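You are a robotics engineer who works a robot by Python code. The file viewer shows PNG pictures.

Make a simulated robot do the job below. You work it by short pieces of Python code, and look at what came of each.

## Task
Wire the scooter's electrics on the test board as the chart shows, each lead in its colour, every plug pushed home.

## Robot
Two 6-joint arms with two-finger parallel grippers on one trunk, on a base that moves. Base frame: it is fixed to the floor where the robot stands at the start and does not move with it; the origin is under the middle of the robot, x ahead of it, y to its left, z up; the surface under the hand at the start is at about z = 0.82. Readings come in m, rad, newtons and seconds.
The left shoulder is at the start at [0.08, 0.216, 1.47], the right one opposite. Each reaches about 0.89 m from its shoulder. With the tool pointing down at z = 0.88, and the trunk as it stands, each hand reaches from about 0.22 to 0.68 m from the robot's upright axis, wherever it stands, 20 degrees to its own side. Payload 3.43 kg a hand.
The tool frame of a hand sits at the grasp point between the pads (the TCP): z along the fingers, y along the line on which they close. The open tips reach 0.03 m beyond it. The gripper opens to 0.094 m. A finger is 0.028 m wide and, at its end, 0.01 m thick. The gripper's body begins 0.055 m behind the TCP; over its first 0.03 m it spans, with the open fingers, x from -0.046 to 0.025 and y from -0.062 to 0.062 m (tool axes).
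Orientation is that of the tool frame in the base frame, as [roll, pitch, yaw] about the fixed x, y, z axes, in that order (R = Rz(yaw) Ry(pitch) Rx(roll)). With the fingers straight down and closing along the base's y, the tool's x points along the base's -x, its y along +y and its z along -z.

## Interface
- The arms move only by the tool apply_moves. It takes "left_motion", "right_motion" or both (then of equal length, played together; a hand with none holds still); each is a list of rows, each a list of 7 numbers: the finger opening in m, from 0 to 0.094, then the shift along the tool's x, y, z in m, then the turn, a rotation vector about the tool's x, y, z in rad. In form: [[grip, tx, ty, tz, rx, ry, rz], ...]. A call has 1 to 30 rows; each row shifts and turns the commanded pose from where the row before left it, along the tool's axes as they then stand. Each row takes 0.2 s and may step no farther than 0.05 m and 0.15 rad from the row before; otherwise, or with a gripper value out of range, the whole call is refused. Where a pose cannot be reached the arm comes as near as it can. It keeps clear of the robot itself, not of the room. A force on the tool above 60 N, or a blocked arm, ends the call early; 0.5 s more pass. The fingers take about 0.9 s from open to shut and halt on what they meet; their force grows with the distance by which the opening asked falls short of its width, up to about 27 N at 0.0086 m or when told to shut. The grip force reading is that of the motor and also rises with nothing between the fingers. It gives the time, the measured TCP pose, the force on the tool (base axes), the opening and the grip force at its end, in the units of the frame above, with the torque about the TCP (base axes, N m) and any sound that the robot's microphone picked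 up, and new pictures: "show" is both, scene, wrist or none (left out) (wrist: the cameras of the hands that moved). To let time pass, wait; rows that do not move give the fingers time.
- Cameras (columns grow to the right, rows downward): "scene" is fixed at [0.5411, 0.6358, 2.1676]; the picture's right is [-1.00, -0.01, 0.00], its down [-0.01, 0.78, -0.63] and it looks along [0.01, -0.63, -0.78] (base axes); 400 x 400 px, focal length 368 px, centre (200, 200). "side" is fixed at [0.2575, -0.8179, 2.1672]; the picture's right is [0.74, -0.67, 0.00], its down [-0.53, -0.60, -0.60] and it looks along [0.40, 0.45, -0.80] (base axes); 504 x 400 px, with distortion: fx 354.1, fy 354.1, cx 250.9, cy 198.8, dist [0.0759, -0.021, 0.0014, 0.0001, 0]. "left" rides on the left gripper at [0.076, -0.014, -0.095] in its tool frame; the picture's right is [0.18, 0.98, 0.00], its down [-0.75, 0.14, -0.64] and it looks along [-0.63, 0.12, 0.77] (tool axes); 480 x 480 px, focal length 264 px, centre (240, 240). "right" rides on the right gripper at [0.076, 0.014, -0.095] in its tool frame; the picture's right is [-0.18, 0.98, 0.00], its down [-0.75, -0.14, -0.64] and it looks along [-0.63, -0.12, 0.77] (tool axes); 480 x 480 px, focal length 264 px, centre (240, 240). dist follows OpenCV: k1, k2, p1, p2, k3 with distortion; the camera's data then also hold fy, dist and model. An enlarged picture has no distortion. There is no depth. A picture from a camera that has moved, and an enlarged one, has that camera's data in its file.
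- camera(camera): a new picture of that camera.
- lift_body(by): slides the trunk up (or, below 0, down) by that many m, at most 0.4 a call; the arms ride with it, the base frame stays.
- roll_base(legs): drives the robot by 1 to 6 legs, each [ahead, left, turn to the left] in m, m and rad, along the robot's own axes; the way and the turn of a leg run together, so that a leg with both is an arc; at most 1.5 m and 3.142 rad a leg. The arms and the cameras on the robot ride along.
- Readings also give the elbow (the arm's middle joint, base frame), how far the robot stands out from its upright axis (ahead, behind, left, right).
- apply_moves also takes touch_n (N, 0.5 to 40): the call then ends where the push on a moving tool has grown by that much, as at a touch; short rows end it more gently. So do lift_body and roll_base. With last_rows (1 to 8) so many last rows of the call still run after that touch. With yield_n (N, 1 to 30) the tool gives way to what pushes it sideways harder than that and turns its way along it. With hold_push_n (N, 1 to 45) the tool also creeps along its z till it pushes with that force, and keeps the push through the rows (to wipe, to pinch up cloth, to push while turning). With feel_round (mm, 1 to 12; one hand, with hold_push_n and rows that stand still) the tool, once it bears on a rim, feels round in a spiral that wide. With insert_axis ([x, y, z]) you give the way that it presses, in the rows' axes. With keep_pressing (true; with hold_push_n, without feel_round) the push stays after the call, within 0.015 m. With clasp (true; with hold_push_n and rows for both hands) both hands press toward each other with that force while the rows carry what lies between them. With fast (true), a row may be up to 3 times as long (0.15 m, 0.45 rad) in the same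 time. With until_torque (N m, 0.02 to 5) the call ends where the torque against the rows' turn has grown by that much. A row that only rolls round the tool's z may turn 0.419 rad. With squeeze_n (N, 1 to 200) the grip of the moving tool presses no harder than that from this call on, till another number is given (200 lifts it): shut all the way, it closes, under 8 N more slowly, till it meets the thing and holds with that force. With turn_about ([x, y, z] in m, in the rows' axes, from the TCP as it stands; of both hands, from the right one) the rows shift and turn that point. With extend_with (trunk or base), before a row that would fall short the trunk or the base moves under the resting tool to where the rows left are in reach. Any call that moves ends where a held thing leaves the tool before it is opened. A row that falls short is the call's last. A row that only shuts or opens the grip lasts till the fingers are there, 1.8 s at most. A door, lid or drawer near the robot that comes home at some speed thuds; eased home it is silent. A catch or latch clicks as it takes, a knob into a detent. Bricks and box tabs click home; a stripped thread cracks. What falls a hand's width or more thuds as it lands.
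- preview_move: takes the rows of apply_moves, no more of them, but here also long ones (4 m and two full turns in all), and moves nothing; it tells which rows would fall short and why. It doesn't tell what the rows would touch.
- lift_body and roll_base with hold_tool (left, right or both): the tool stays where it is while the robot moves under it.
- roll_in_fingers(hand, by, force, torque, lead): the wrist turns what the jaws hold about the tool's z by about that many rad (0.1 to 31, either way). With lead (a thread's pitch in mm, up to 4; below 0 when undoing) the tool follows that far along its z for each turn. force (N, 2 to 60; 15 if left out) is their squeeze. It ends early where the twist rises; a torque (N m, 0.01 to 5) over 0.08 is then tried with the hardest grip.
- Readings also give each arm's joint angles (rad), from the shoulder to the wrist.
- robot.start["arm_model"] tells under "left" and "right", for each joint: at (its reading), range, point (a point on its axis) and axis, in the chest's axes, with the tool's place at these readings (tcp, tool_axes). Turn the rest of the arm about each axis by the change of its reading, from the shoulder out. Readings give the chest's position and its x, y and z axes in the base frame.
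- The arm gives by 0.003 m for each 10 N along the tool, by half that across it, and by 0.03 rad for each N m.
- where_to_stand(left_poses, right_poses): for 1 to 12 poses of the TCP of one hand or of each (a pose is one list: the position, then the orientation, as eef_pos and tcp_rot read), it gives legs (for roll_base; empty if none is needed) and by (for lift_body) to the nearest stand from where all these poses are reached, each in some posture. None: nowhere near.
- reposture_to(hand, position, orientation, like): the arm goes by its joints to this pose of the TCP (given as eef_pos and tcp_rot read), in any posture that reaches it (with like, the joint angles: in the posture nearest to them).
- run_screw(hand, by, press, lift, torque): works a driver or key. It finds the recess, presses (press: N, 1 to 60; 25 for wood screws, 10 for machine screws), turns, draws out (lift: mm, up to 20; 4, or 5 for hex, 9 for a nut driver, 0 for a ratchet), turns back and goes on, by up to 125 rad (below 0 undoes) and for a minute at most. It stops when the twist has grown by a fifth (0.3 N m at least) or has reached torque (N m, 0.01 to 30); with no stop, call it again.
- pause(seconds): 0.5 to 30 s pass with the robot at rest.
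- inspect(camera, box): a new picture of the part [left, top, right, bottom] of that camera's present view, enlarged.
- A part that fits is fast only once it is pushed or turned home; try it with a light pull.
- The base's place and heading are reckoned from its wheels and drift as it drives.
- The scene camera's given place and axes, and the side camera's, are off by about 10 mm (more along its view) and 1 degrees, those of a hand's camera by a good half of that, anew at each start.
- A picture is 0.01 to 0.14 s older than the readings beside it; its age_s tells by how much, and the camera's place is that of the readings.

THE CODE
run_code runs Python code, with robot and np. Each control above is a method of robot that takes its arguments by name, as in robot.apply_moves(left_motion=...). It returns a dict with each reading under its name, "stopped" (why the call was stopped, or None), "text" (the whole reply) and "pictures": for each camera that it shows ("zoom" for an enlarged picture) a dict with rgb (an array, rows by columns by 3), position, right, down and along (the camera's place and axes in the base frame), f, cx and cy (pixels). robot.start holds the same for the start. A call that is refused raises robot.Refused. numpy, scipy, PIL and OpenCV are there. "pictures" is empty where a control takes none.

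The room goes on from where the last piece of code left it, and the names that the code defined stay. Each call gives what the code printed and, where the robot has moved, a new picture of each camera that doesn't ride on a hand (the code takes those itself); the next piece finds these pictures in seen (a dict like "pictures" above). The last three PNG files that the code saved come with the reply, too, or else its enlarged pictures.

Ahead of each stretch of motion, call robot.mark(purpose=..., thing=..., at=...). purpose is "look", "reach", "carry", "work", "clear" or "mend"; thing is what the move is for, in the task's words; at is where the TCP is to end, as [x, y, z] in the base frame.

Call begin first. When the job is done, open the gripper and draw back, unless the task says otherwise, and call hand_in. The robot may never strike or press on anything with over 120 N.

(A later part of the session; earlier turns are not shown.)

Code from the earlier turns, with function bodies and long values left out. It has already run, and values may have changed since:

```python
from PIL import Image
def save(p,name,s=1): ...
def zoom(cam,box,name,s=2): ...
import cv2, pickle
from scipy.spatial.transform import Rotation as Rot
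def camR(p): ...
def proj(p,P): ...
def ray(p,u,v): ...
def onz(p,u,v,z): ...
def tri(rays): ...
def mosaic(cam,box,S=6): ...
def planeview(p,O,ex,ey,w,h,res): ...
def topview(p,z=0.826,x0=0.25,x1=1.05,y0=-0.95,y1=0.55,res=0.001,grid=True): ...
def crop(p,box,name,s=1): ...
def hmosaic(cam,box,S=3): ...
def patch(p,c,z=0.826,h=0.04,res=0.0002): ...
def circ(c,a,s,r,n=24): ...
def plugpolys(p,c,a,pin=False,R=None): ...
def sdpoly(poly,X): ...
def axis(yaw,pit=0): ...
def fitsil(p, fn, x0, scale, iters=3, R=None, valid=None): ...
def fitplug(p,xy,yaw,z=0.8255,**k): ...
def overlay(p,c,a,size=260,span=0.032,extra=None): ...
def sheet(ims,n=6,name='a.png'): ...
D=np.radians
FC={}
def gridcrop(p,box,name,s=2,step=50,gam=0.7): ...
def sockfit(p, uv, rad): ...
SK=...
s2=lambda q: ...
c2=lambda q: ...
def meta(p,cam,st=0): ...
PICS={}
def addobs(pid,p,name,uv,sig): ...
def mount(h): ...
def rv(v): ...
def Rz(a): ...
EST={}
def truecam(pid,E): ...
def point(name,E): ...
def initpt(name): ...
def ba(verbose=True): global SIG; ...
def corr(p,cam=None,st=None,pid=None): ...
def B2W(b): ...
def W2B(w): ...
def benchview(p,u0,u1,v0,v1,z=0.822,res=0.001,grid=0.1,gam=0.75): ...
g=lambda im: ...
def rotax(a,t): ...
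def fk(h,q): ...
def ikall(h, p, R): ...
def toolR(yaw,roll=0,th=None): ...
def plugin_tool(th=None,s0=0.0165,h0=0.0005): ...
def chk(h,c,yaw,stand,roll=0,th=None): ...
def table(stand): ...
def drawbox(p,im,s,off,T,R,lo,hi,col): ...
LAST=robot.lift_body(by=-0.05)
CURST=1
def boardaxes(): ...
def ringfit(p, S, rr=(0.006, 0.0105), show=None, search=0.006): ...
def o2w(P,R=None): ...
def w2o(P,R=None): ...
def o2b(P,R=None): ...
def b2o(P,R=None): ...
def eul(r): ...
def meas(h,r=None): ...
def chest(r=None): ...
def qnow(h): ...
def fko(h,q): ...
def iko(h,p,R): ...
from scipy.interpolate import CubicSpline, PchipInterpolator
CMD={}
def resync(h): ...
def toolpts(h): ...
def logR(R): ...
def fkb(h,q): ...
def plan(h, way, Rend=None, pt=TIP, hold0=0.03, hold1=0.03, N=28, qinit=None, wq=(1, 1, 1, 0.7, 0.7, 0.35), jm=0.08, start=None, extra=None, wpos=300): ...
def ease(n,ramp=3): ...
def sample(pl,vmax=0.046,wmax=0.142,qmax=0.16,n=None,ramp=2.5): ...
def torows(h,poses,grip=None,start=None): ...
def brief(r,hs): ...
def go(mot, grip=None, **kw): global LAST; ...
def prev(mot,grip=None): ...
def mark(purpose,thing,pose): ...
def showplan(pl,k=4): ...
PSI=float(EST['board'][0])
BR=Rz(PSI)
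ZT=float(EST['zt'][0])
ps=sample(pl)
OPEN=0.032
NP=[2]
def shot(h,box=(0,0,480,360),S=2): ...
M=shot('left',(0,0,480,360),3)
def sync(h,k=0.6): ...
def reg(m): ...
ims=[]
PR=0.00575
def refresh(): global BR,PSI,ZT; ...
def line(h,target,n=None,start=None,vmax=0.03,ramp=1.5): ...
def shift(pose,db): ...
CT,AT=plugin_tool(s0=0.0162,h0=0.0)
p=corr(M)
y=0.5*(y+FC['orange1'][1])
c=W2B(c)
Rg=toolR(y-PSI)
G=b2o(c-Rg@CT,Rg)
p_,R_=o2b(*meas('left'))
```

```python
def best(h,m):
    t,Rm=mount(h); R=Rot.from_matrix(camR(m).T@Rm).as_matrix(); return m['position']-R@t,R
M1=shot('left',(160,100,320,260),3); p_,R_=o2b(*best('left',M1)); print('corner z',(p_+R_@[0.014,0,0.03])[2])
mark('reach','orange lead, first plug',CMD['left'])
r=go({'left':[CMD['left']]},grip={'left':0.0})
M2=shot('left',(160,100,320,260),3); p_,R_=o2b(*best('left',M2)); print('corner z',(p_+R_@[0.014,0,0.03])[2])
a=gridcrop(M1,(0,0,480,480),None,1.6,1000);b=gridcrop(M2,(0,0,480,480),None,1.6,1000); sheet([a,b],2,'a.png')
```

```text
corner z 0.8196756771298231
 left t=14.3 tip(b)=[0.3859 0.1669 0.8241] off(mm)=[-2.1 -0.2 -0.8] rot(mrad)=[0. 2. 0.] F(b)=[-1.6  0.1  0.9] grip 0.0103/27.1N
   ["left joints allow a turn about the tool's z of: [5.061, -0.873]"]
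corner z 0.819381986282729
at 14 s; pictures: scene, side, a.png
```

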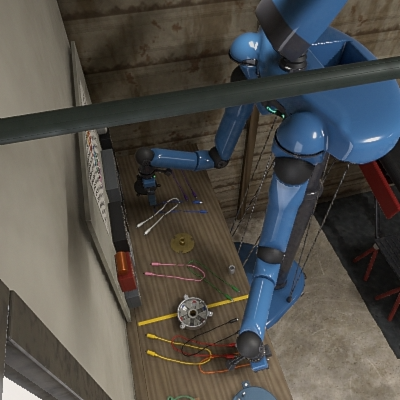

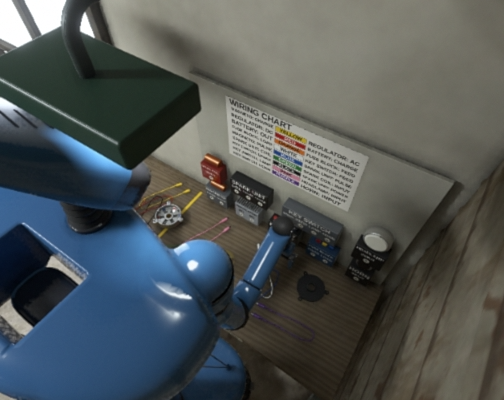

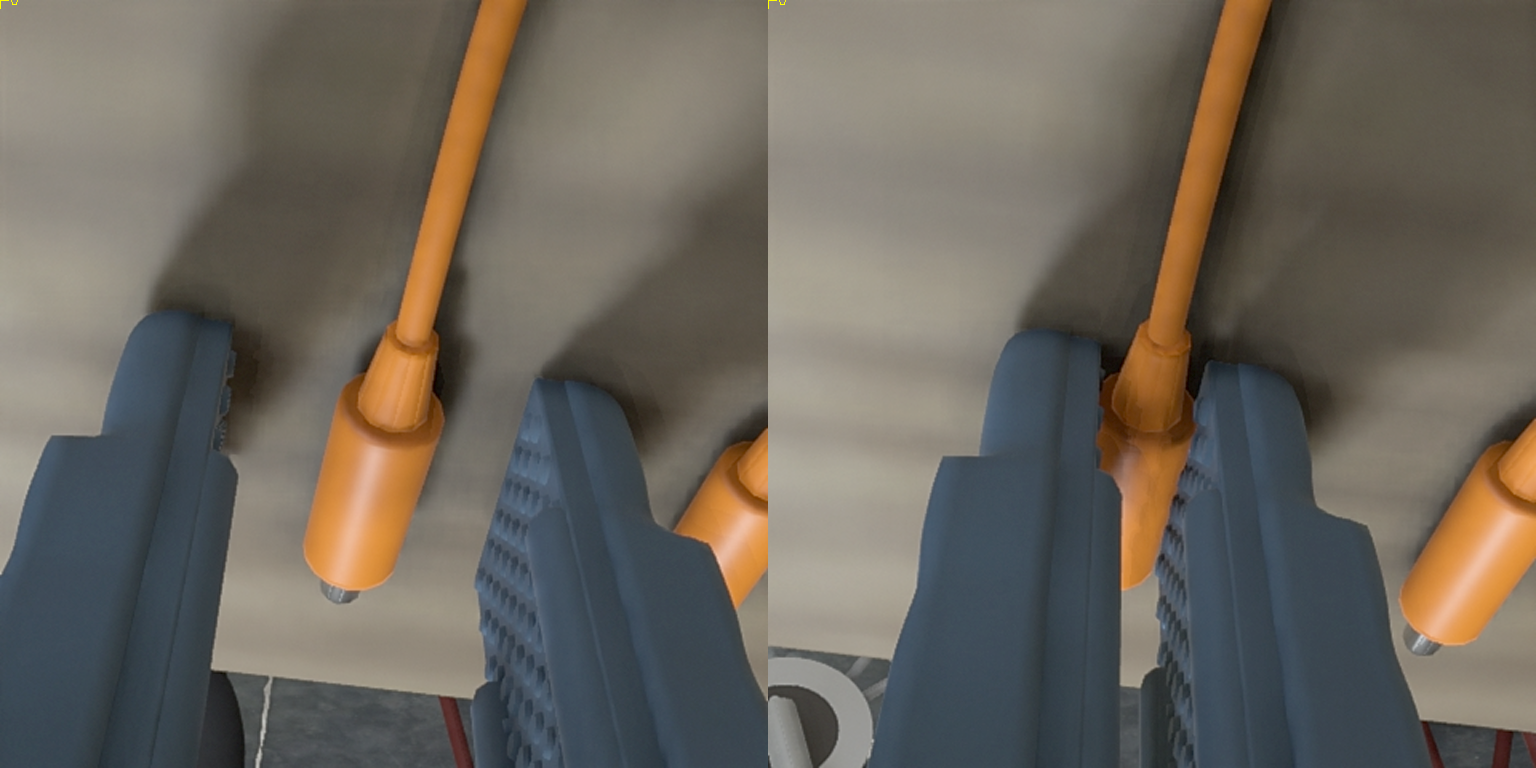

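```python
def intool(m):
    h=m['cam']; t,Rm=mount(h); d=EST['cam:'+h]; R=rv(d[3:])@Rm; q=dict(m); q.update(position=t+d[:3]@Rm,right=R[0],down=R[1],along=R[2]); return q
def inhand_open(m,th=None,h0=0.0):
    c0,a=plugin_tool(th,s0=0.0162,h0=h0); p=intool(m); ey=np.array([0,1.,0])
    fn=lambda x:(c0+a*x[0]+ey*x[1],a+ey*x[2]); x=fitsil(p,fn,[0,0,0],[0.001,0.001,0.03]); return x,overlay(p,*fn(x),size=500,span=0.025),c0+a*x[0],a
x,im,cH,aH=inhand_open(M1); print(x)
p=intool(M1); xf=fitsil(p,lambda x:(x[:3],aH+np.array([0,x[3],0])),[*cH,0],[0.001,0.001,0.001,0.02]); print('free',xf,cH)
sheet([im,overlay(intool(M2),cH,aH,size=500,span=0.025)],2,'a.png')
HELD={'left':dict(c=cH,a=aH,ref=M2)}
sync('left',0.5)
pl=plan('left',[[0.39,0.166,0.87],[0.44,0.155,1.05],[0.53,0.13,1.35]],None,pt=cH,hold0=0.03,qinit=np.array([0.8,0.5,2.2,-0.3,-1.6,0.6]),wpos=100); showplan(pl)
```

```text
[-0.0005  0.0012 -0.0123]
free [-0.002   0.0011  0.0279 -0.0121] [-0.0027  0.      0.0291]
plan left: len 0.55 err 0.000 jm 0.08 end q [ 0.26  0.37  2.49 -1.27 -1.65  2.04]
   tip [0.387 0.167 0.825] z [-0.29  0.01 -0.96] x [ 0.95 -0.05 -0.29] q [ 1.02  0.11  1.54 -0.26 -1.79  2.05] elb [ 0.28 -0.11  1.06]
   tip [0.399 0.165 0.901] z [-0.35  0.2  -0.92] x [ 0.93 -0.04 -0.36] q [ 0.9   0.06  1.81 -0.43 -1.91  2.05] elb [ 0.28 -0.12  1.06]
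   tip [0.42  0.161 0.976] z [-0.34  0.44 -0.83] x [ 0.93 -0.01 -0.38] q [ 0.74  0.01  2.04 -0.63 -1.93  2.06] elb [ 0.27 -0.14  1.06]
   tip [0.443 0.156 1.051] z [-0.28  0.63 -0.72] x [ 0.94  0.04 -0.34] q [ 0.6   0.02  2.2  -0.82 -1.93  2.06] elb [ 0.28 -0.14  1.06]
   tip [0.465 0.15  1.126] z [-0.22  0.77 -0.61] x [ 0.97  0.09 -0.24] q [ 0.49  0.07  2.32 -0.98 -1.92  2.06] elb [ 0.3  -0.14  1.06]
   tip [0.487 0.144 1.201] z [-0.14  0.87 -0.48] x [ 0.99  0.1  -0.1 ] q [ 0.4   0.15  2.41 -1.11 -1.87  2.05] elb [ 0.33 -0.13  1.07]
   tip [0.51  0.138 1.276] z [-0.05  0.94 -0.33] x [1.   0.07 0.05] q [ 0.32  0.25  2.47 -1.21 -1.78  2.05] elb [ 0.36 -0.13  1.08]
   tip [0.533 0.131 1.35 ] z [ 0.03  0.99 -0.16] x [0.98 0.   0.19] q [ 0.26  0.37  2.49 -1.27 -1.65  2.04] elb [ 0.4  -0.13  1.09]
at 14 s; pictures: a.png
```

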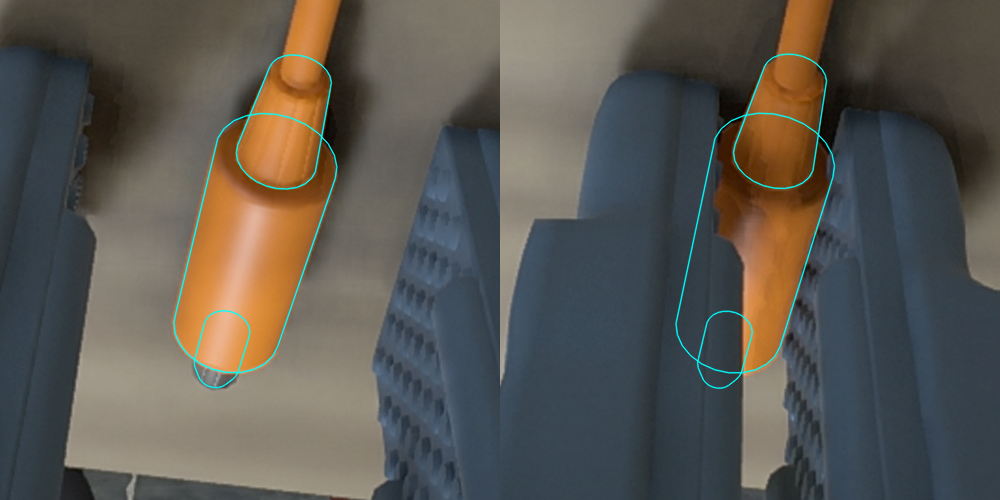

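```python
def sockB(k): return W2B(point('S:'+k,EST))
def insR(h,roll=0):
    a=HELD[h]['a']; return toolR(0,roll,np.arctan2(a[2],-a[0]))
def split(pl,i0,i1):
    q=dict(pl); q['Q']=pl['Q'][i0:i1+1]; q['start']=CMD[pl['h']]
    if i1<len(pl['Q'])-1: q['end']=None
    return q
def pitchpen(s,p,R,q):
    a=R@HELD[PH[0]]['a']; return np.array([10*max(-a[2]-0.25,0)])
PH=['left']
S=sockB('bat_out'); Ri=insR('left',-0.25); pre=S+[-0.013-0.03,0,0.03]
PL1=plan('left',[[0.39,0.166,0.87],[0.44,0.155,1.08],[0.51,0.12,1.30],[0.53,0.0,1.37],[0.51,-0.25,1.37],[0.49,-0.41,1.34],[0.50,-0.45,1.26],[0.62,-0.53,1.08],[0.68,-0.565,0.96],pre],Ri,pt=cH,N=48,wpos=100,extra=pitchpen); showplan(PL1,2)
```

```text
plan left: len 1.59 err 0.004 jm 0.08 end q [-0.69  0.5   1.17 -0.01 -1.28  0.76]
   tip [0.387 0.167 0.825] z [-0.29  0.01 -0.96] x [ 0.95 -0.05 -0.29] q [ 1.02  0.11  1.54 -0.26 -1.79  2.05] elb [ 0.28 -0.11  1.06]
   tip [0.396 0.165 0.89 ] z [-0.1   0.06 -0.99] x [ 0.92 -0.37 -0.12] q [ 1.09  0.04  1.85 -0.13 -1.88  1.65] elb [ 0.27 -0.12  1.06]
   tip [0.409 0.161 0.955] z [ 0.12  0.15 -0.98] x [ 0.72 -0.69 -0.02] q [ 1.15 -0.01  2.11  0.05 -1.92  1.27] elb [ 0.26 -0.14  1.06]
   tip [0.425 0.157 1.02 ] z [ 0.35  0.21 -0.91] x [ 0.47 -0.88 -0.02] q [ 1.24 -0.03  2.3   0.27 -1.93  0.98] elb [ 0.25 -0.14  1.06]
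   tip [0.443 0.153 1.083] z [ 0.56  0.24 -0.8 ] x [ 0.25 -0.96 -0.11] q [ 1.34 -0.01  2.42  0.54 -1.93  0.79] elb [ 0.25 -0.13  1.06]
   tip [0.461 0.147 1.146] z [ 0.73  0.22 -0.65] x [ 0.06 -0.97 -0.25] q [ 1.42  0.06  2.48  0.8  -1.92  0.66] elb [ 0.25 -0.11  1.06]
   tip [0.482 0.14  1.208] z [ 0.85  0.15 -0.5 ] x [-0.07 -0.91 -0.4 ] q [ 1.46  0.14  2.49  1.05 -1.88  0.58] elb [ 0.26 -0.08  1.07]
   tip [0.501 0.128 1.27 ] z [ 0.94  0.05 -0.34] x [-0.15 -0.83 -0.54] q [ 1.46  0.24  2.48  1.25 -1.81  0.53] elb [ 0.26 -0.05  1.08]
   tip [0.518 0.096 1.324] z [ 0.97 -0.1  -0.22] x [-0.22 -0.73 -0.65] q [ 1.43  0.33  2.47  1.44 -1.76  0.5 ] elb [ 0.27 -0.02  1.09]
   tip [0.527 0.041 1.358] z [ 0.93 -0.32 -0.15] x [-0.33 -0.61 -0.72] q [ 1.37  0.38  2.48  1.64 -1.75  0.48] elb [ 0.28 -0.    1.1 ]
   tip [ 0.529 -0.024  1.368] z [ 0.82 -0.56 -0.14] x [-0.46 -0.48 -0.75] q [ 1.26  0.41  2.48  1.8  -1.77  0.47] elb [0.3 0.  1.1]
   tip [ 0.525 -0.09   1.368] z [ 0.63 -0.77 -0.15] x [-0.57 -0.32 -0.76] q [ 1.11  0.41  2.49  1.93 -1.81  0.46] elb [ 0.33 -0.01  1.1 ]
   tip [ 0.519 -0.155  1.368] z [ 0.39 -0.91 -0.14] x [-0.63 -0.15 -0.76] q [ 0.91  0.41  2.49  2.01 -1.82  0.47] elb [ 0.36 -0.03  1.1 ]
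   tip [ 0.512 -0.221  1.368] z [ 0.15 -0.98 -0.13] x [-0.66 -0.   -0.75] q [ 0.67  0.4   2.48  2.03 -1.82  0.48] elb [ 0.38 -0.06  1.1 ]
   tip [ 0.504 -0.286  1.366] z [-0.06 -0.99 -0.11] x [-0.68  0.13 -0.73] q [ 0.42  0.39  2.46  1.98 -1.81  0.49] elb [ 0.4 -0.1  1.1]
   tip [ 0.494 -0.351  1.358] z [-0.22 -0.97 -0.11] x [-0.7   0.24 -0.68] q [ 0.17  0.37  2.43  1.89 -1.8   0.5 ] elb [ 0.41 -0.14  1.1 ]
   tip [ 0.488 -0.41   1.335] z [-0.31 -0.94 -0.14] x [-0.73  0.33 -0.59] q [-0.04  0.35  2.38  1.75 -1.8   0.52] elb [ 0.4  -0.18  1.09]
   tip [ 0.494 -0.443  1.279] z [-0.34 -0.91 -0.25] x [-0.79  0.42 -0.44] q [-0.16  0.3   2.3   1.59 -1.88  0.54] elb [ 0.38 -0.19  1.08]
   tip [ 0.512 -0.468  1.221] z [-0.33 -0.87 -0.38] x [-0.86  0.44 -0.27] q [-0.25  0.28  2.2   1.4  -1.93  0.57] elb [ 0.37 -0.2   1.08]
   tip [ 0.547 -0.492  1.171] z [-0.26 -0.83 -0.5 ] x [-0.92  0.37 -0.13] q [-0.32  0.29  2.08  1.17 -1.92  0.59] elb [ 0.38 -0.22  1.08]
   tip [ 0.587 -0.513  1.123] z [-0.17 -0.77 -0.62] x [-0.97  0.26 -0.05] q [-0.38  0.33  1.95  0.94 -1.87  0.62] elb [ 0.38 -0.23  1.09]
   tip [ 0.622 -0.534  1.071] z [-0.09 -0.67 -0.73] x [-0.99  0.13 -0.  ] q [-0.46  0.37  1.79  0.71 -1.79  0.64] elb [ 0.39 -0.24  1.1 ]
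   tip [ 0.651 -0.553  1.014] z [ 0.   -0.55 -0.84] x [-1.    0.02 -0.02] q [-0.54  0.42  1.62  0.48 -1.68  0.67] elb [ 0.4  -0.26  1.1 ]
   tip [ 0.68  -0.566  0.955] z [ 0.13 -0.39 -0.91] x [-0.99 -0.06 -0.12] q [-0.62  0.46  1.41  0.24 -1.51  0.71] elb [ 0.4  -0.28  1.11]
   tip [ 0.708 -0.569  0.895] z [ 0.29 -0.24 -0.93] x [-0.96 -0.07 -0.28] q [-0.69  0.5   1.17 -0.01 -1.28  0.76] elb [ 0.4  -0.3   1.12]
at 14 s; pictures: none, as the robot has not moved
```

```python
ps=sample(split(PL1,0,10)); print(len(ps)); prev({'left':ps})
mark('carry','orange lead, first plug',ps[-1])
r=go({'left':ps})
def look(cam,box,name,s=2.0,gam=0.8):
    z=robot.inspect(camera=cam,box=box)['pictures']['zoom']; z['cam']=cam
    im=Image.fromarray((255*(z['rgb']/255.)**gam).astype(np.uint8)); im.resize((int(im.width*s),int(im.height*s)),Image.LANCZOS).save(name); return corr(z)
look('scene',[130,270,290,400],'a.png',2.5)
M=shot('left',(0,0,480,360),2); gridcrop(M,(0,0,960,720),'b.png',1,1000)
```

```text
16
preview: every row is in reach
 left t=17.9 tip(b)=[0.4595 0.1472 1.1469] off(mm)=[-1.9  0.2  0.8] rot(mrad)=[-1. -3. -1.] F(b)=[ 0.4 -0.5 -0.7] grip 0.0103/26.9N
   ["left joints allow a turn about the tool's z of: [3.665, -2.269]"]
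at 18 s; pictures: scene, side, a.png, b.png
```

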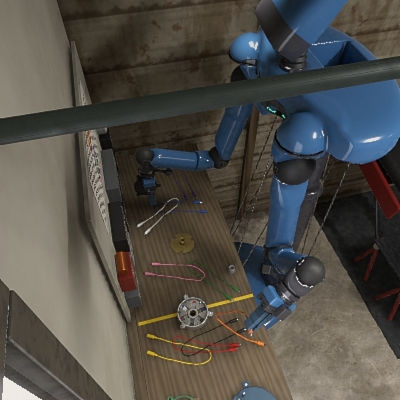

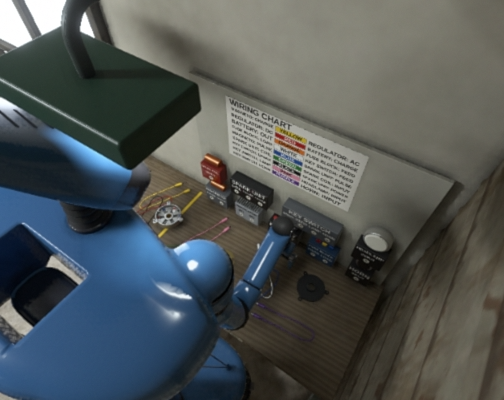

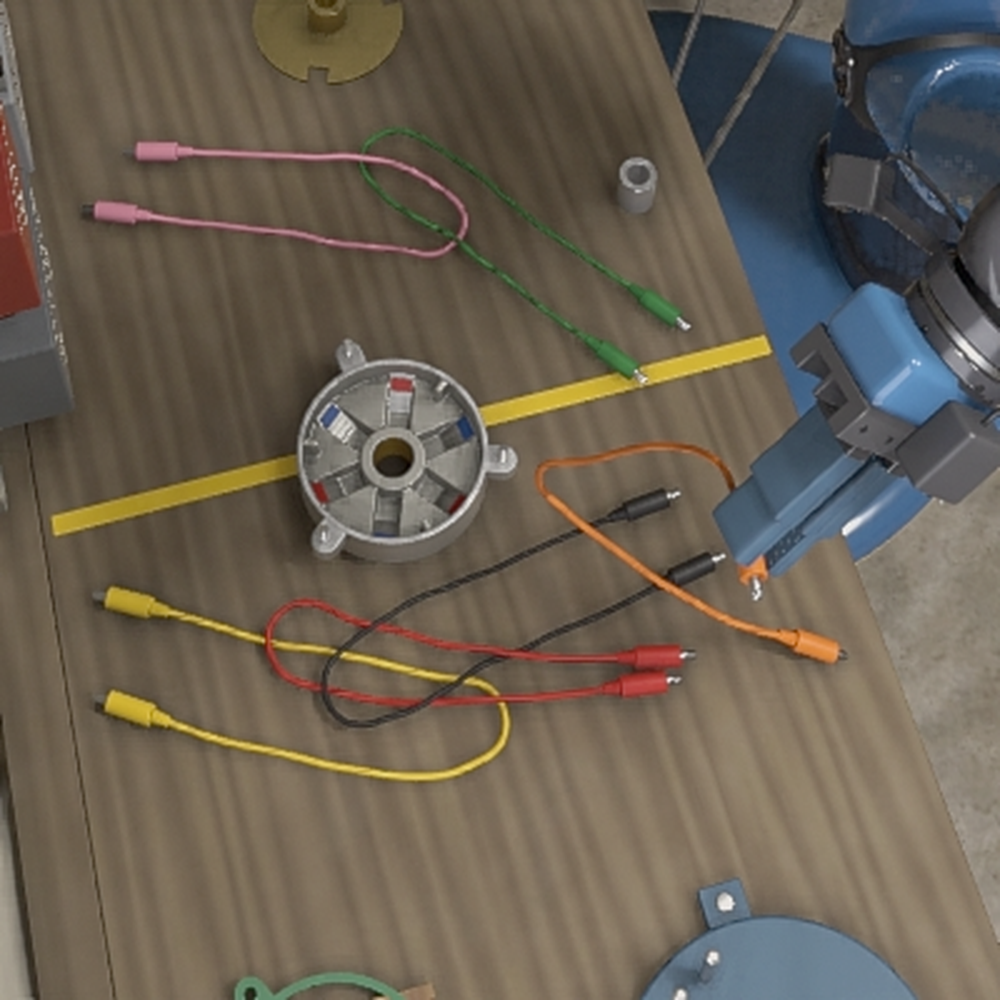

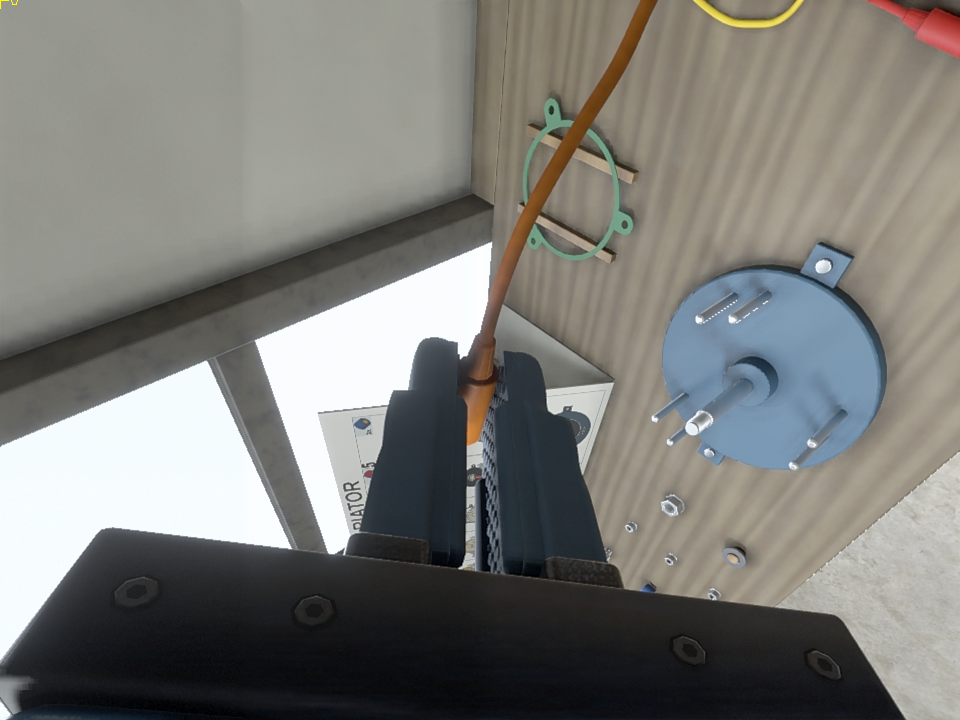

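```python
sync('left',0.4)
ps=sample(split(PL1,10,18)); print(len(ps)); prev({'left':ps})
mark('carry','orange lead, first plug',ps[-1])
r=go({'left':ps})
zc=look('scene',[130,220,310,400],'a.png',2.5)
zs=look('side',[60,90,260,280],'b.png',2)
M=shot('left',(0,0,480,360),2); gridcrop(M,(0,0,960,720),'c.png',1,1000)
```

```text
10
preview: every row is in reach
 left t=20.8 tip(b)=[0.525  0.0413 1.3578] off(mm)=[-1.6  0.4 -0.6] rot(mrad)=[-3.  1. -8.] F(b)=[ 0.5 -0.2 -0.7] grip 0.0103/26.9N
   ["left joints allow a turn about the tool's z of: [3.491, -2.443]"]
at 28 s; pictures: scene, side, a.png, b.png, c.png
```

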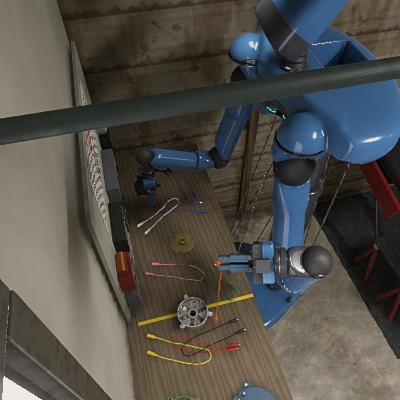

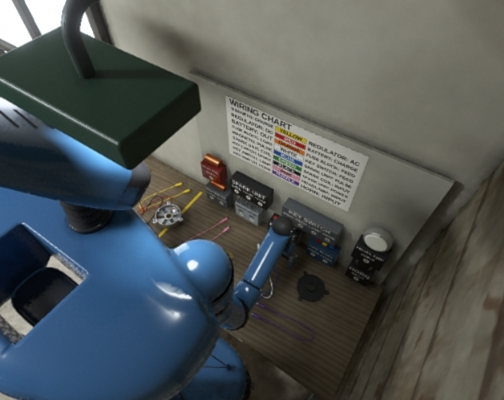

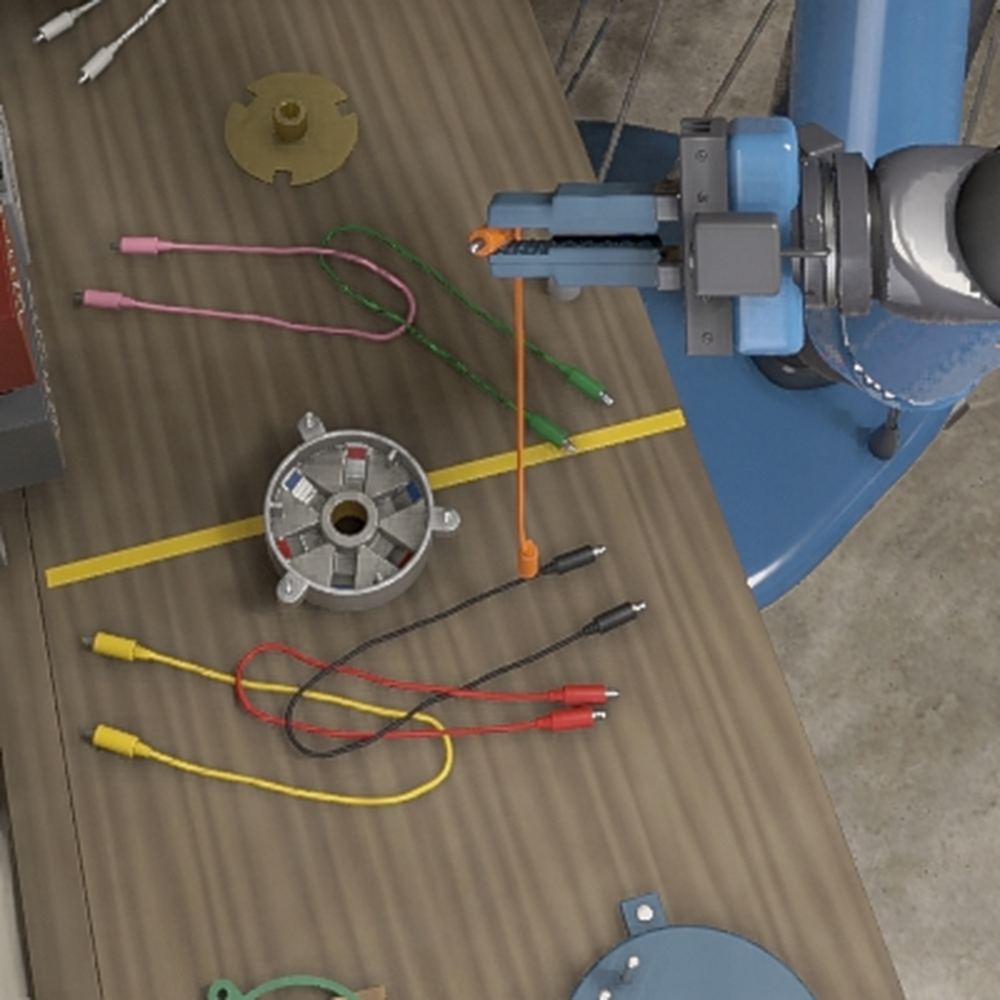

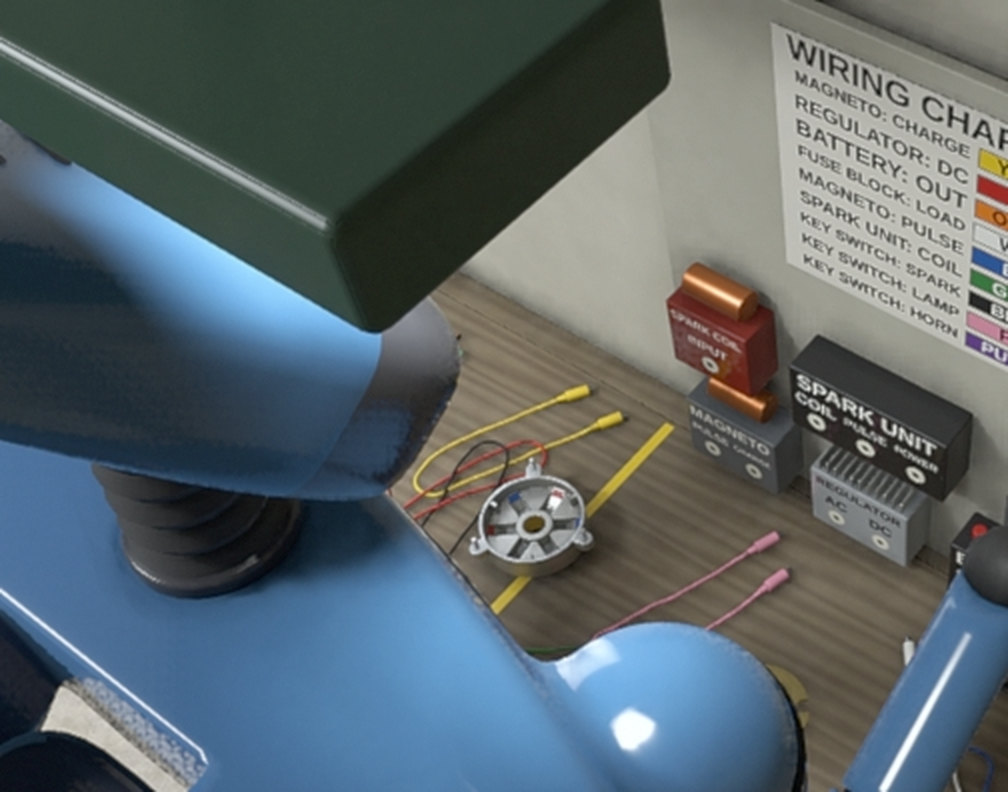

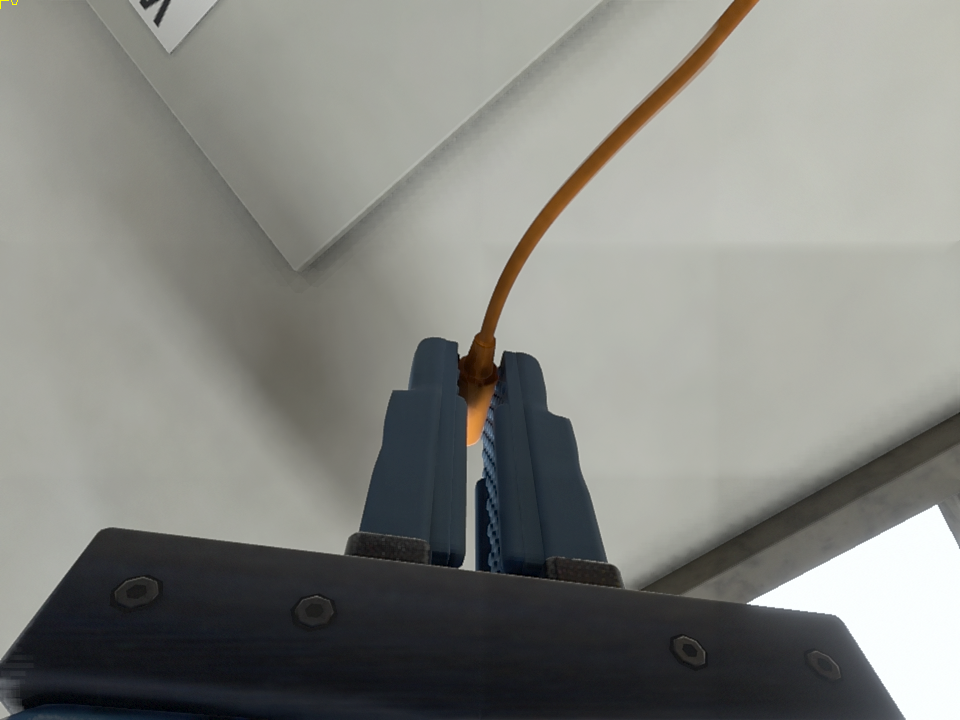

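```python
o,d=ray(zc,528/2.5,560/2.5); o=W2B(o);d=W2B(d)
for z in(0.86,0.88,0.9,0.92): print(o+d*(z-o[2])/d[2])
sync('left',0.4)
plr=plan('right',[[0.56,-0.68,0.95],[0.50,-0.74,0.96]],toolR(D(110),0,D(10)),hold0=0,hold1=0); showplan(plr,7)
a=sample(split(PL1,18,32),vmax=0.035); b=sample(plr); n=max(len(a),len(b)); a=sample(split(PL1,18,32),n=n,ramp=5); b=sample(plr,n=n); print(n)
prev({'left':a,'right':b})
```

```text
[0.4733 0.0114 0.86  ]
[0.4765 0.0184 0.88  ]
[0.4798 0.0255 0.9   ]
[0.4831 0.0325 0.92  ]
Traceback (most recent call last):
  File "code33", line 5, in <module>
    plr=plan('right',[[0.56,-0.68,0.95],[0.50,-0.74,0.96]],toolR(D(110),0,D(10)),hold0=0,hold1=0); showplan(plr,7)
  File "code24", line 27, in plan
    assert np.minimum(q1-lim[:,0],lim[:,1]-q1).min()>0.005,('joint limit',q1)
           ^^^^^^^^^^^^^^^^^^^^^^^^^^^^^^^^^^^^^^^^^^^^^^^
AssertionError: ('joint limit', array([ 0.5461,  0.0133,  2.1043,  0.1365, -2.2521, -2.4092]))
at 28 s; pictures: none, as the robot has not moved
```

```python
def jplan(h,qs,N=28):
    q0=iko(h,*CMD[h])[0]; W=np.vstack([q0,qs]); t=np.r_[0,np.cumsum(np.linalg.norm(np.diff(W,axis=0)*[1,1,1,.7,.7,.35],axis=1))]
    Q=PchipInterpolator(t,W)(np.linspace(0,t[-1],N+1)) if len(W)>2 else W[0]+np.linspace(0,1,N+1)[:,None]*(W[1]-W[0])
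    return dict(h=h,Q=Q,start=CMD[h],end=None)
plr=jplan('right',[[0.45,0.0,1.9,0.1,-1.9,-2.0]]); showplan(plr,7)
PL1=plan('left',[[0.525,-0.03,1.385],[0.515,-0.25,1.38],[0.50,-0.43,1.355],[0.50,-0.465,1.30],[0.52,-0.48,1.25],[0.62,-0.53,1.09],[0.68,-0.565,0.96],pre],Ri,pt=cH,N=40,hold0=0,wpos=100,extra=pitchpen); showplan(PL1,2)
```

```text
tip [ 0.632 -0.588  0.92 ] z [-0.  0. -1.] x [-1.    0.02  0.  ] q [-0.05  0.15  1.82  0.   -1.97  0.05] elb [ 0.32 -0.6   1.07]
   tip [ 0.619 -0.631  0.912] z [ 0.    0.02 -1.  ] x [-0.93 -0.37 -0.01] q [ 0.07  0.11  1.84  0.03 -1.95 -0.46] elb [ 0.31 -0.61  1.06]
   tip [ 0.601 -0.671  0.904] z [ 0.01  0.05 -1.  ] x [-0.72 -0.7  -0.04] q [ 0.2   0.08  1.86  0.05 -1.93 -0.97] elb [ 0.3  -0.61  1.06]
   tip [ 0.58  -0.707  0.897] z [ 0.02  0.07 -1.  ] x [-0.39 -0.92 -0.07] q [ 0.32  0.04  1.88  0.08 -1.92 -1.49] elb [ 0.28 -0.62  1.06]
   tip [ 0.555 -0.738  0.891] z [ 0.04  0.08 -1.  ] x [-0.01 -1.   -0.09] q [ 0.45  0.    1.9   0.1  -1.9  -2.  ] elb [ 0.27 -0.62  1.06]
plan left: len 1.02 err 0.001 jm 0.08 end q [-0.7   0.5   1.17 -0.01 -1.28  0.76]
   tip [0.526 0.041 1.358] z [ 0.93 -0.33 -0.15] x [-0.33 -0.61 -0.72] q [ 1.38  0.38  2.48  1.65 -1.75  0.48] elb [ 0.28 -0.    1.1 ]
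   tip [ 0.526 -0.006  1.378] z [ 0.86 -0.5  -0.11] x [-0.4  -0.52 -0.75] q [ 1.31  0.42  2.48  1.79 -1.74  0.48] elb [0.29 0.01 1.1 ]
   tip [ 0.524 -0.056  1.383] z [ 0.73 -0.67 -0.11] x [-0.49 -0.41 -0.77] q [ 1.21  0.43  2.49  1.9  -1.75  0.48] elb [0.31 0.   1.11]
   tip [ 0.522 -0.106  1.382] z [ 0.57 -0.81 -0.12] x [-0.57 -0.29 -0.77] q [ 1.07  0.44  2.49  1.98 -1.78  0.48] elb [ 0.34 -0.01  1.11]
   tip [ 0.519 -0.157  1.381] z [ 0.39 -0.91 -0.12] x [-0.62 -0.16 -0.77] q [ 0.91  0.44  2.49  2.02 -1.79  0.49] elb [ 0.36 -0.02  1.11]
   tip [ 0.516 -0.207  1.379] z [ 0.21 -0.97 -0.12] x [-0.65 -0.04 -0.76] q [ 0.72  0.44  2.48  2.03 -1.8   0.49] elb [ 0.39 -0.05  1.11]
   tip [ 0.513 -0.258  1.378] z [ 0.04 -0.99 -0.12] x [-0.66  0.07 -0.75] q [ 0.53  0.43  2.47  2.   -1.8   0.5 ] elb [ 0.41 -0.08  1.11]
   tip [ 0.508 -0.308  1.375] z [-0.1  -0.99 -0.12] x [-0.67  0.16 -0.72] q [ 0.33  0.43  2.45  1.94 -1.79  0.51] elb [ 0.42 -0.11  1.11]
   tip [ 0.503 -0.358  1.369] z [-0.21 -0.97 -0.12] x [-0.69  0.24 -0.69] q [ 0.14  0.43  2.42  1.86 -1.79  0.52] elb [ 0.43 -0.15  1.11]
   tip [ 0.499 -0.408  1.36 ] z [-0.29 -0.95 -0.13] x [-0.71  0.3  -0.64] q [-0.03  0.42  2.38  1.76 -1.78  0.53] elb [ 0.43 -0.18  1.1 ]
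   tip [ 0.497 -0.448  1.334] z [-0.33 -0.93 -0.18] x [-0.74  0.37 -0.56] q [-0.16  0.4   2.33  1.64 -1.8   0.54] elb [ 0.42 -0.2   1.1 ]
   tip [ 0.5   -0.469  1.288] z [-0.35 -0.89 -0.28] x [-0.78  0.44 -0.45] q [-0.24  0.36  2.27  1.53 -1.87  0.55] elb [ 0.4  -0.21  1.09]
   tip [ 0.52  -0.481  1.243] z [-0.31 -0.87 -0.38] x [-0.83  0.44 -0.33] q [-0.28  0.34  2.2   1.38 -1.91  0.57] elb [ 0.39 -0.21  1.09]
   tip [ 0.545 -0.495  1.201] z [-0.27 -0.84 -0.47] x [-0.89  0.41 -0.21] q [-0.32  0.34  2.11  1.22 -1.93  0.58] elb [ 0.39 -0.22  1.09]
   tip [ 0.572 -0.508  1.16 ] z [-0.21 -0.8  -0.57] x [-0.93  0.33 -0.12] q [-0.36  0.35  2.02  1.05 -1.91  0.6 ] elb [ 0.39 -0.23  1.09]
   tip [ 0.599 -0.521  1.12 ] z [-0.15 -0.73 -0.66] x [-0.97  0.25 -0.06] q [-0.41  0.37  1.91  0.87 -1.88  0.61] elb [ 0.39 -0.24  1.1 ]
   tip [ 0.624 -0.534  1.077] z [-0.09 -0.66 -0.75] x [-0.99  0.15 -0.02] q [-0.46  0.39  1.8   0.69 -1.82  0.63] elb [ 0.4  -0.25  1.1 ]
   tip [ 0.644 -0.548  1.033] z [-0.02 -0.56 -0.83] x [-1.    0.07 -0.03] q [-0.53  0.42  1.67  0.52 -1.74  0.65] elb [ 0.4  -0.26  1.1 ]
   tip [ 0.664 -0.561  0.987] z [ 0.07 -0.45 -0.89] x [-1.   -0.   -0.07] q [-0.59  0.44  1.52  0.34 -1.62  0.67] elb [ 0.4  -0.28  1.11]
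   tip [ 0.686 -0.567  0.941] z [ 0.17 -0.34 -0.93] x [-0.98 -0.05 -0.16] q [-0.65  0.47  1.36  0.16 -1.47  0.71] elb [ 0.4  -0.29  1.11]
   tip [ 0.708 -0.569  0.895] z [ 0.29 -0.24 -0.93] x [-0.96 -0.07 -0.28] q [-0.7   0.5   1.17 -0.01 -1.28  0.76] elb [ 0.4  -0.3   1.12]
at 28 s; pictures: none, as the robot has not moved
```

```python
plr=jplan('right',[[0.5,0.12,1.9,0.1,-1.93,-2.0]]); showplan(plr,28)
n=22; a=sample(split(PL1,0,19),n=n,ramp=6); b=sample(plr,n=n)
pv=prev({'left':a,'right':b})
mark('carry','orange lead, first plug',a[-1])
r=go({'left':a,'right':b},grip={'right':np.linspace(0.094,OPEN,n)})
zc=look('scene',[120,140,280,300],'a.png',2.5)
zs=look('side',[170,150,370,350],'b.png',2)
```

```text
tip [ 0.632 -0.588  0.92 ] z [-0.  0. -1.] x [-1.    0.02  0.  ] q [-0.05  0.15  1.82  0.   -1.97  0.05] elb [ 0.32 -0.6   1.07]
   tip [ 0.594 -0.781  0.936] z [ 0.12  0.04 -0.99] x [-0.05 -1.   -0.04] q [ 0.5   0.12  1.9   0.1  -1.93 -2.  ] elb [ 0.3  -0.64  1.06]
preview: every row is in reach
 left t=33.5 tip(b)=[ 0.4963 -0.4316  1.3511] off(mm)=[-1.3 -1.  -0.1] rot(mrad)=[ 3. -3.  2.] F(b)=[-0.1 -0.4  0.2] grip 0.0103/27.1N
 right t=33.5 tip(b)=[ 0.5941 -0.7815  0.9369] off(mm)=[ 0.1 -0.3  0.9] rot(mrad)=[ 0. -2.  1.] F(b)=[ 0.3 -0.4 -0.1] grip 0.0321/0.0N
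   ["left joints allow a turn about the tool's z of: [3.491, -2.443]", "right joints allow a turn about the tool's z of: [4.887, -0.873]"]
at 36 s; pictures: scene, side, a.png, b.png
```

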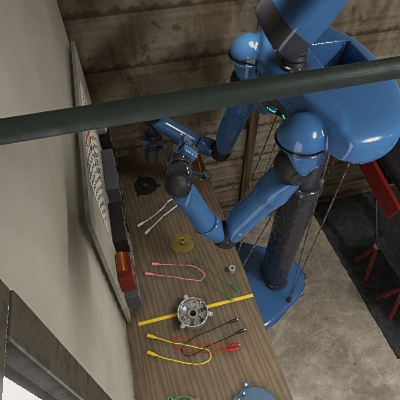

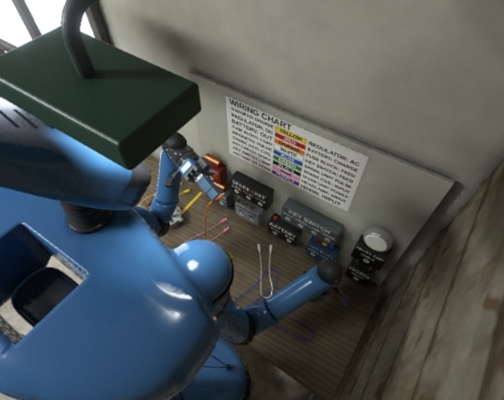

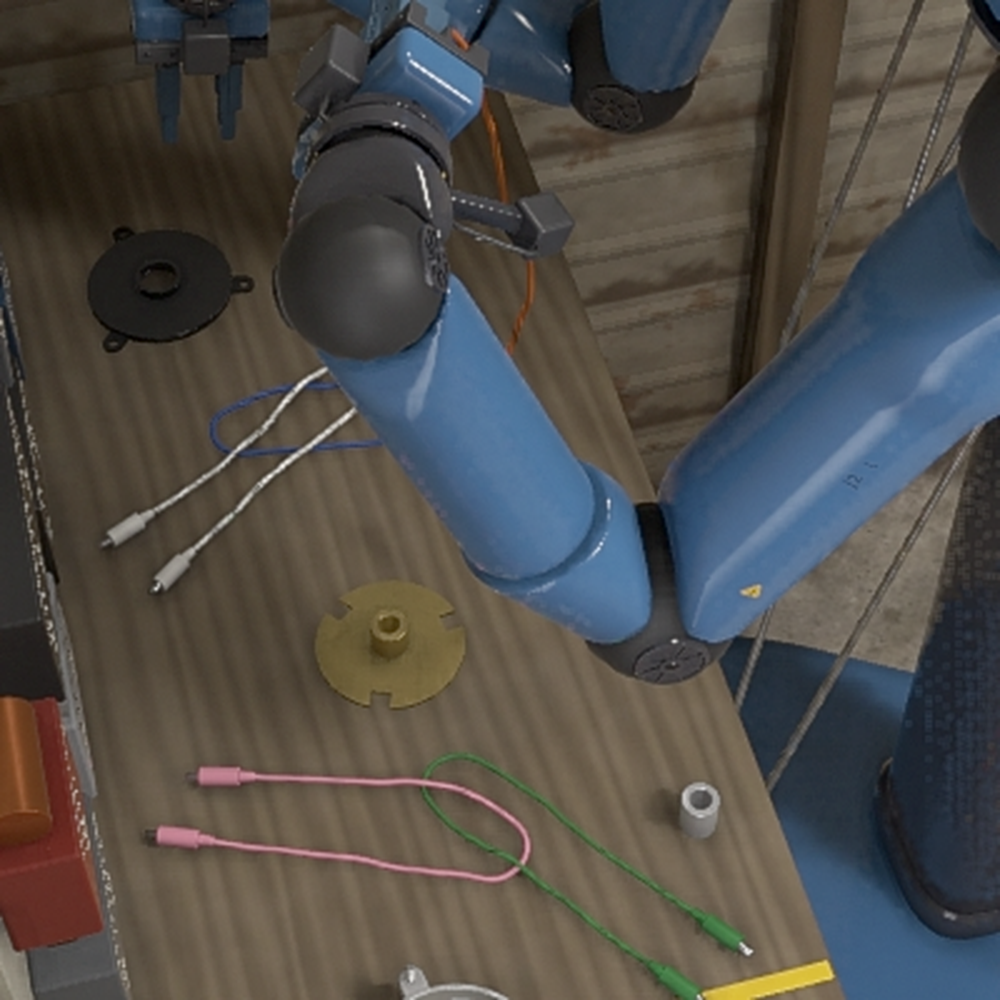

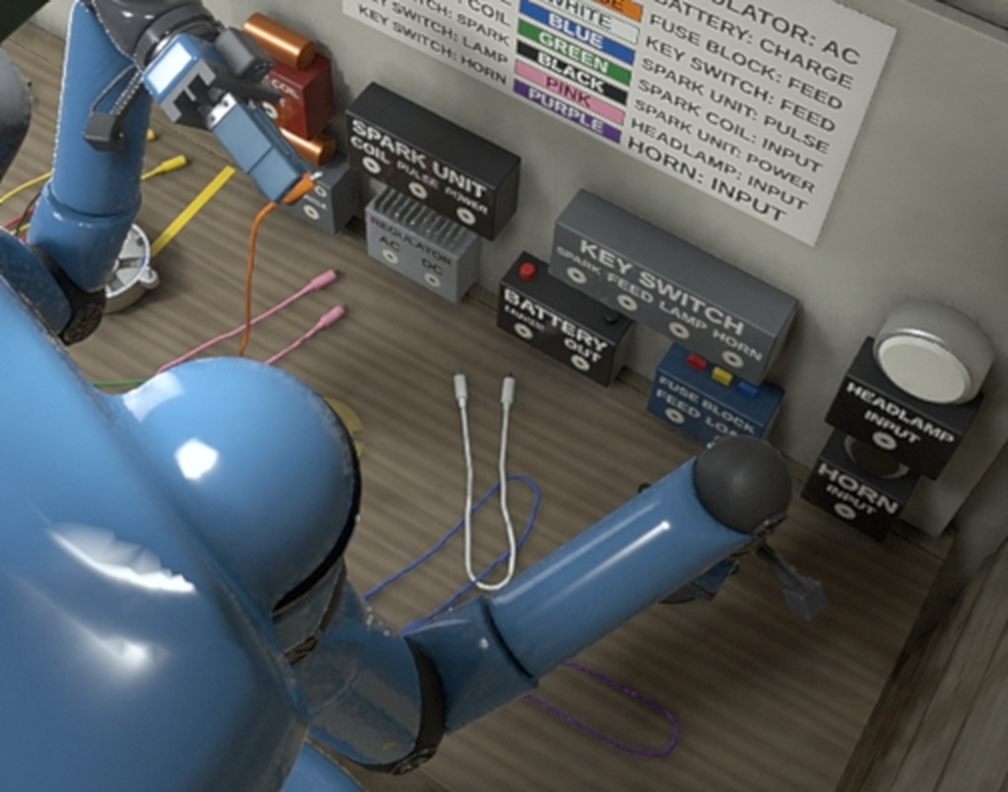

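```python
def heldview(h,cam,half=22):
    p,R=o2w(*meas(h)); H=HELD[h]; c=p+R@H['c']; a=R@H['a']
    full=corr(dict(seen[cam],cam=cam)); q=proj(full,c); w=half*(1.26 if cam=='side' else 1)*1.5; hh=half*1.5
    z=robot.inspect(camera=cam,box=[int(q[0]-w),int(q[1]-hh),int(q[0]+w),int(q[1]+hh)])['pictures']['zoom']; z['cam']=cam; z=corr(z)
    im=overlay(z,c,a,size=600,span=0.04); q0=proj(z,c); s=600/(2*0.04*z['f']/((c-z['position'])@z['along']))
    for sg in(1,-1):
        y=sg*(LAST[h+'_grip_width']/2+0.010); F=np.array([[0.014,y,0],[0.014,y,0.03],[-0.014,y,0.03],[-0.014,y,0]])@R.T+p
        cv2.polylines(im,[((proj(z,F)-q0)*s+300).astype(np.int32)],False,(255,0,0),1,cv2.LINE_AA)
    return im
Image.fromarray(heldview('left','side')).save('a.png')
sync('left',0.4); sync('right',0.4)
ps=sample(split(PL1,19,40),vmax=0.035); print(len(ps)); prev({'left':ps})
```

```text
17
preview: every row is in reach
at 36 s; pictures: scene, side, a.png
```

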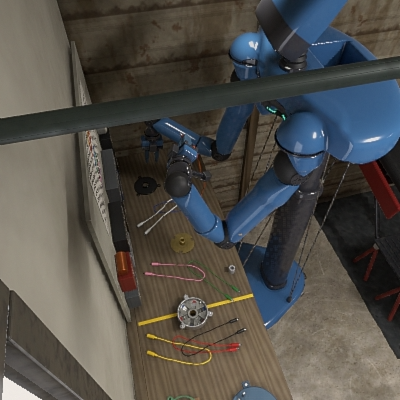

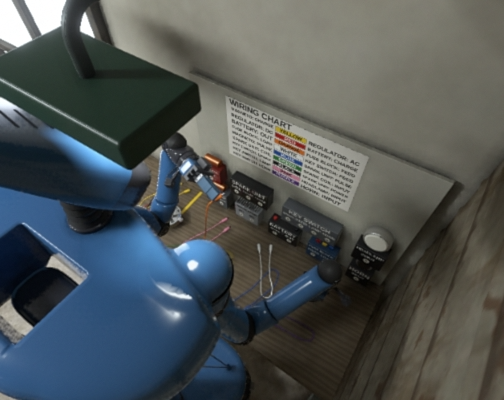

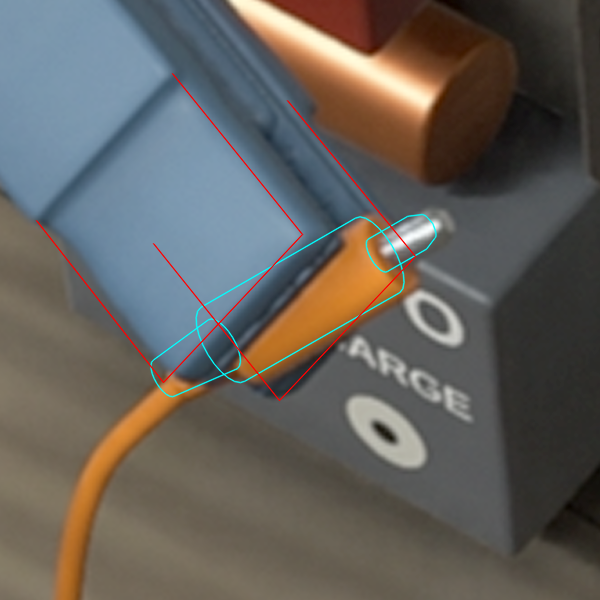

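```python
mark('carry','orange lead, first plug',ps[-1])
r=go({'left':ps}); sync('left',0.5)
M=shot('left',(0,0,480,360),3); gridcrop(M,(0,0,1440,1080),'a.png',0.8,100)
zc=look('scene',[120,140,280,300],'b.png',2.5)
def seesockets(M,ks=None,mininl=0.4,add=True,search=0.004):
    p=corr(M); ims=[]; out={}
    for k in (ks or SK):
        S=point('S:'+k,EST); q=proj(p,S)
        if (S-p['position'])@p['along']<0.03 or not(15<q[0]<M['rgb'].shape[1]-15 and 15<q[1]<M['rgb'].shape[0]-15): continue
        C,r,inl,im=ringfit(p,S,rr=(0.0098,0.0107),search=search)
        if C is None or inl<mininl or abs(r-0.01025)>0.0005: continue
        print('  ',k,(W2B(C-S)*1000).round(2),'r %.2f'%(r*1000),'seen %.2f'%inl); ims.append(im); out[k]=C
        if add: addobs(M['pid'],M,'S:'+k,proj(p,C),0.8 if inl>0.7 else 1.6)
    if add and out: reg(M)
    return out,ims
out,ims=seesockets(M); sheet(ims,4,'c.png')
```

```text
left t=39.8 tip(b)=[ 0.7057 -0.5711  0.8931] off(mm)=[-2.2 -1.9 -2. ] rot(mrad)=[ 2.  0. -0.] F(b)=[ 0.9 -0.1  1. ] grip 0.0103/27.6N
   ["left joints allow a turn about the tool's z of: [3.665, -2.094]"]
   reg_dc [ 0.   -1.26  2.37] r 10.01 seen 0.77
   bat_charge [-0.    0.19  2.46] r 10.07 seen 1.00
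   fuse_feed [-0.    2.02  2.59] r 10.03 seen 1.00
   fuse_load [-0.    2.46  2.63] r 10.07 seen 1.00
at 40 s; pictures: scene, side, a.png, b.png, c.png
```

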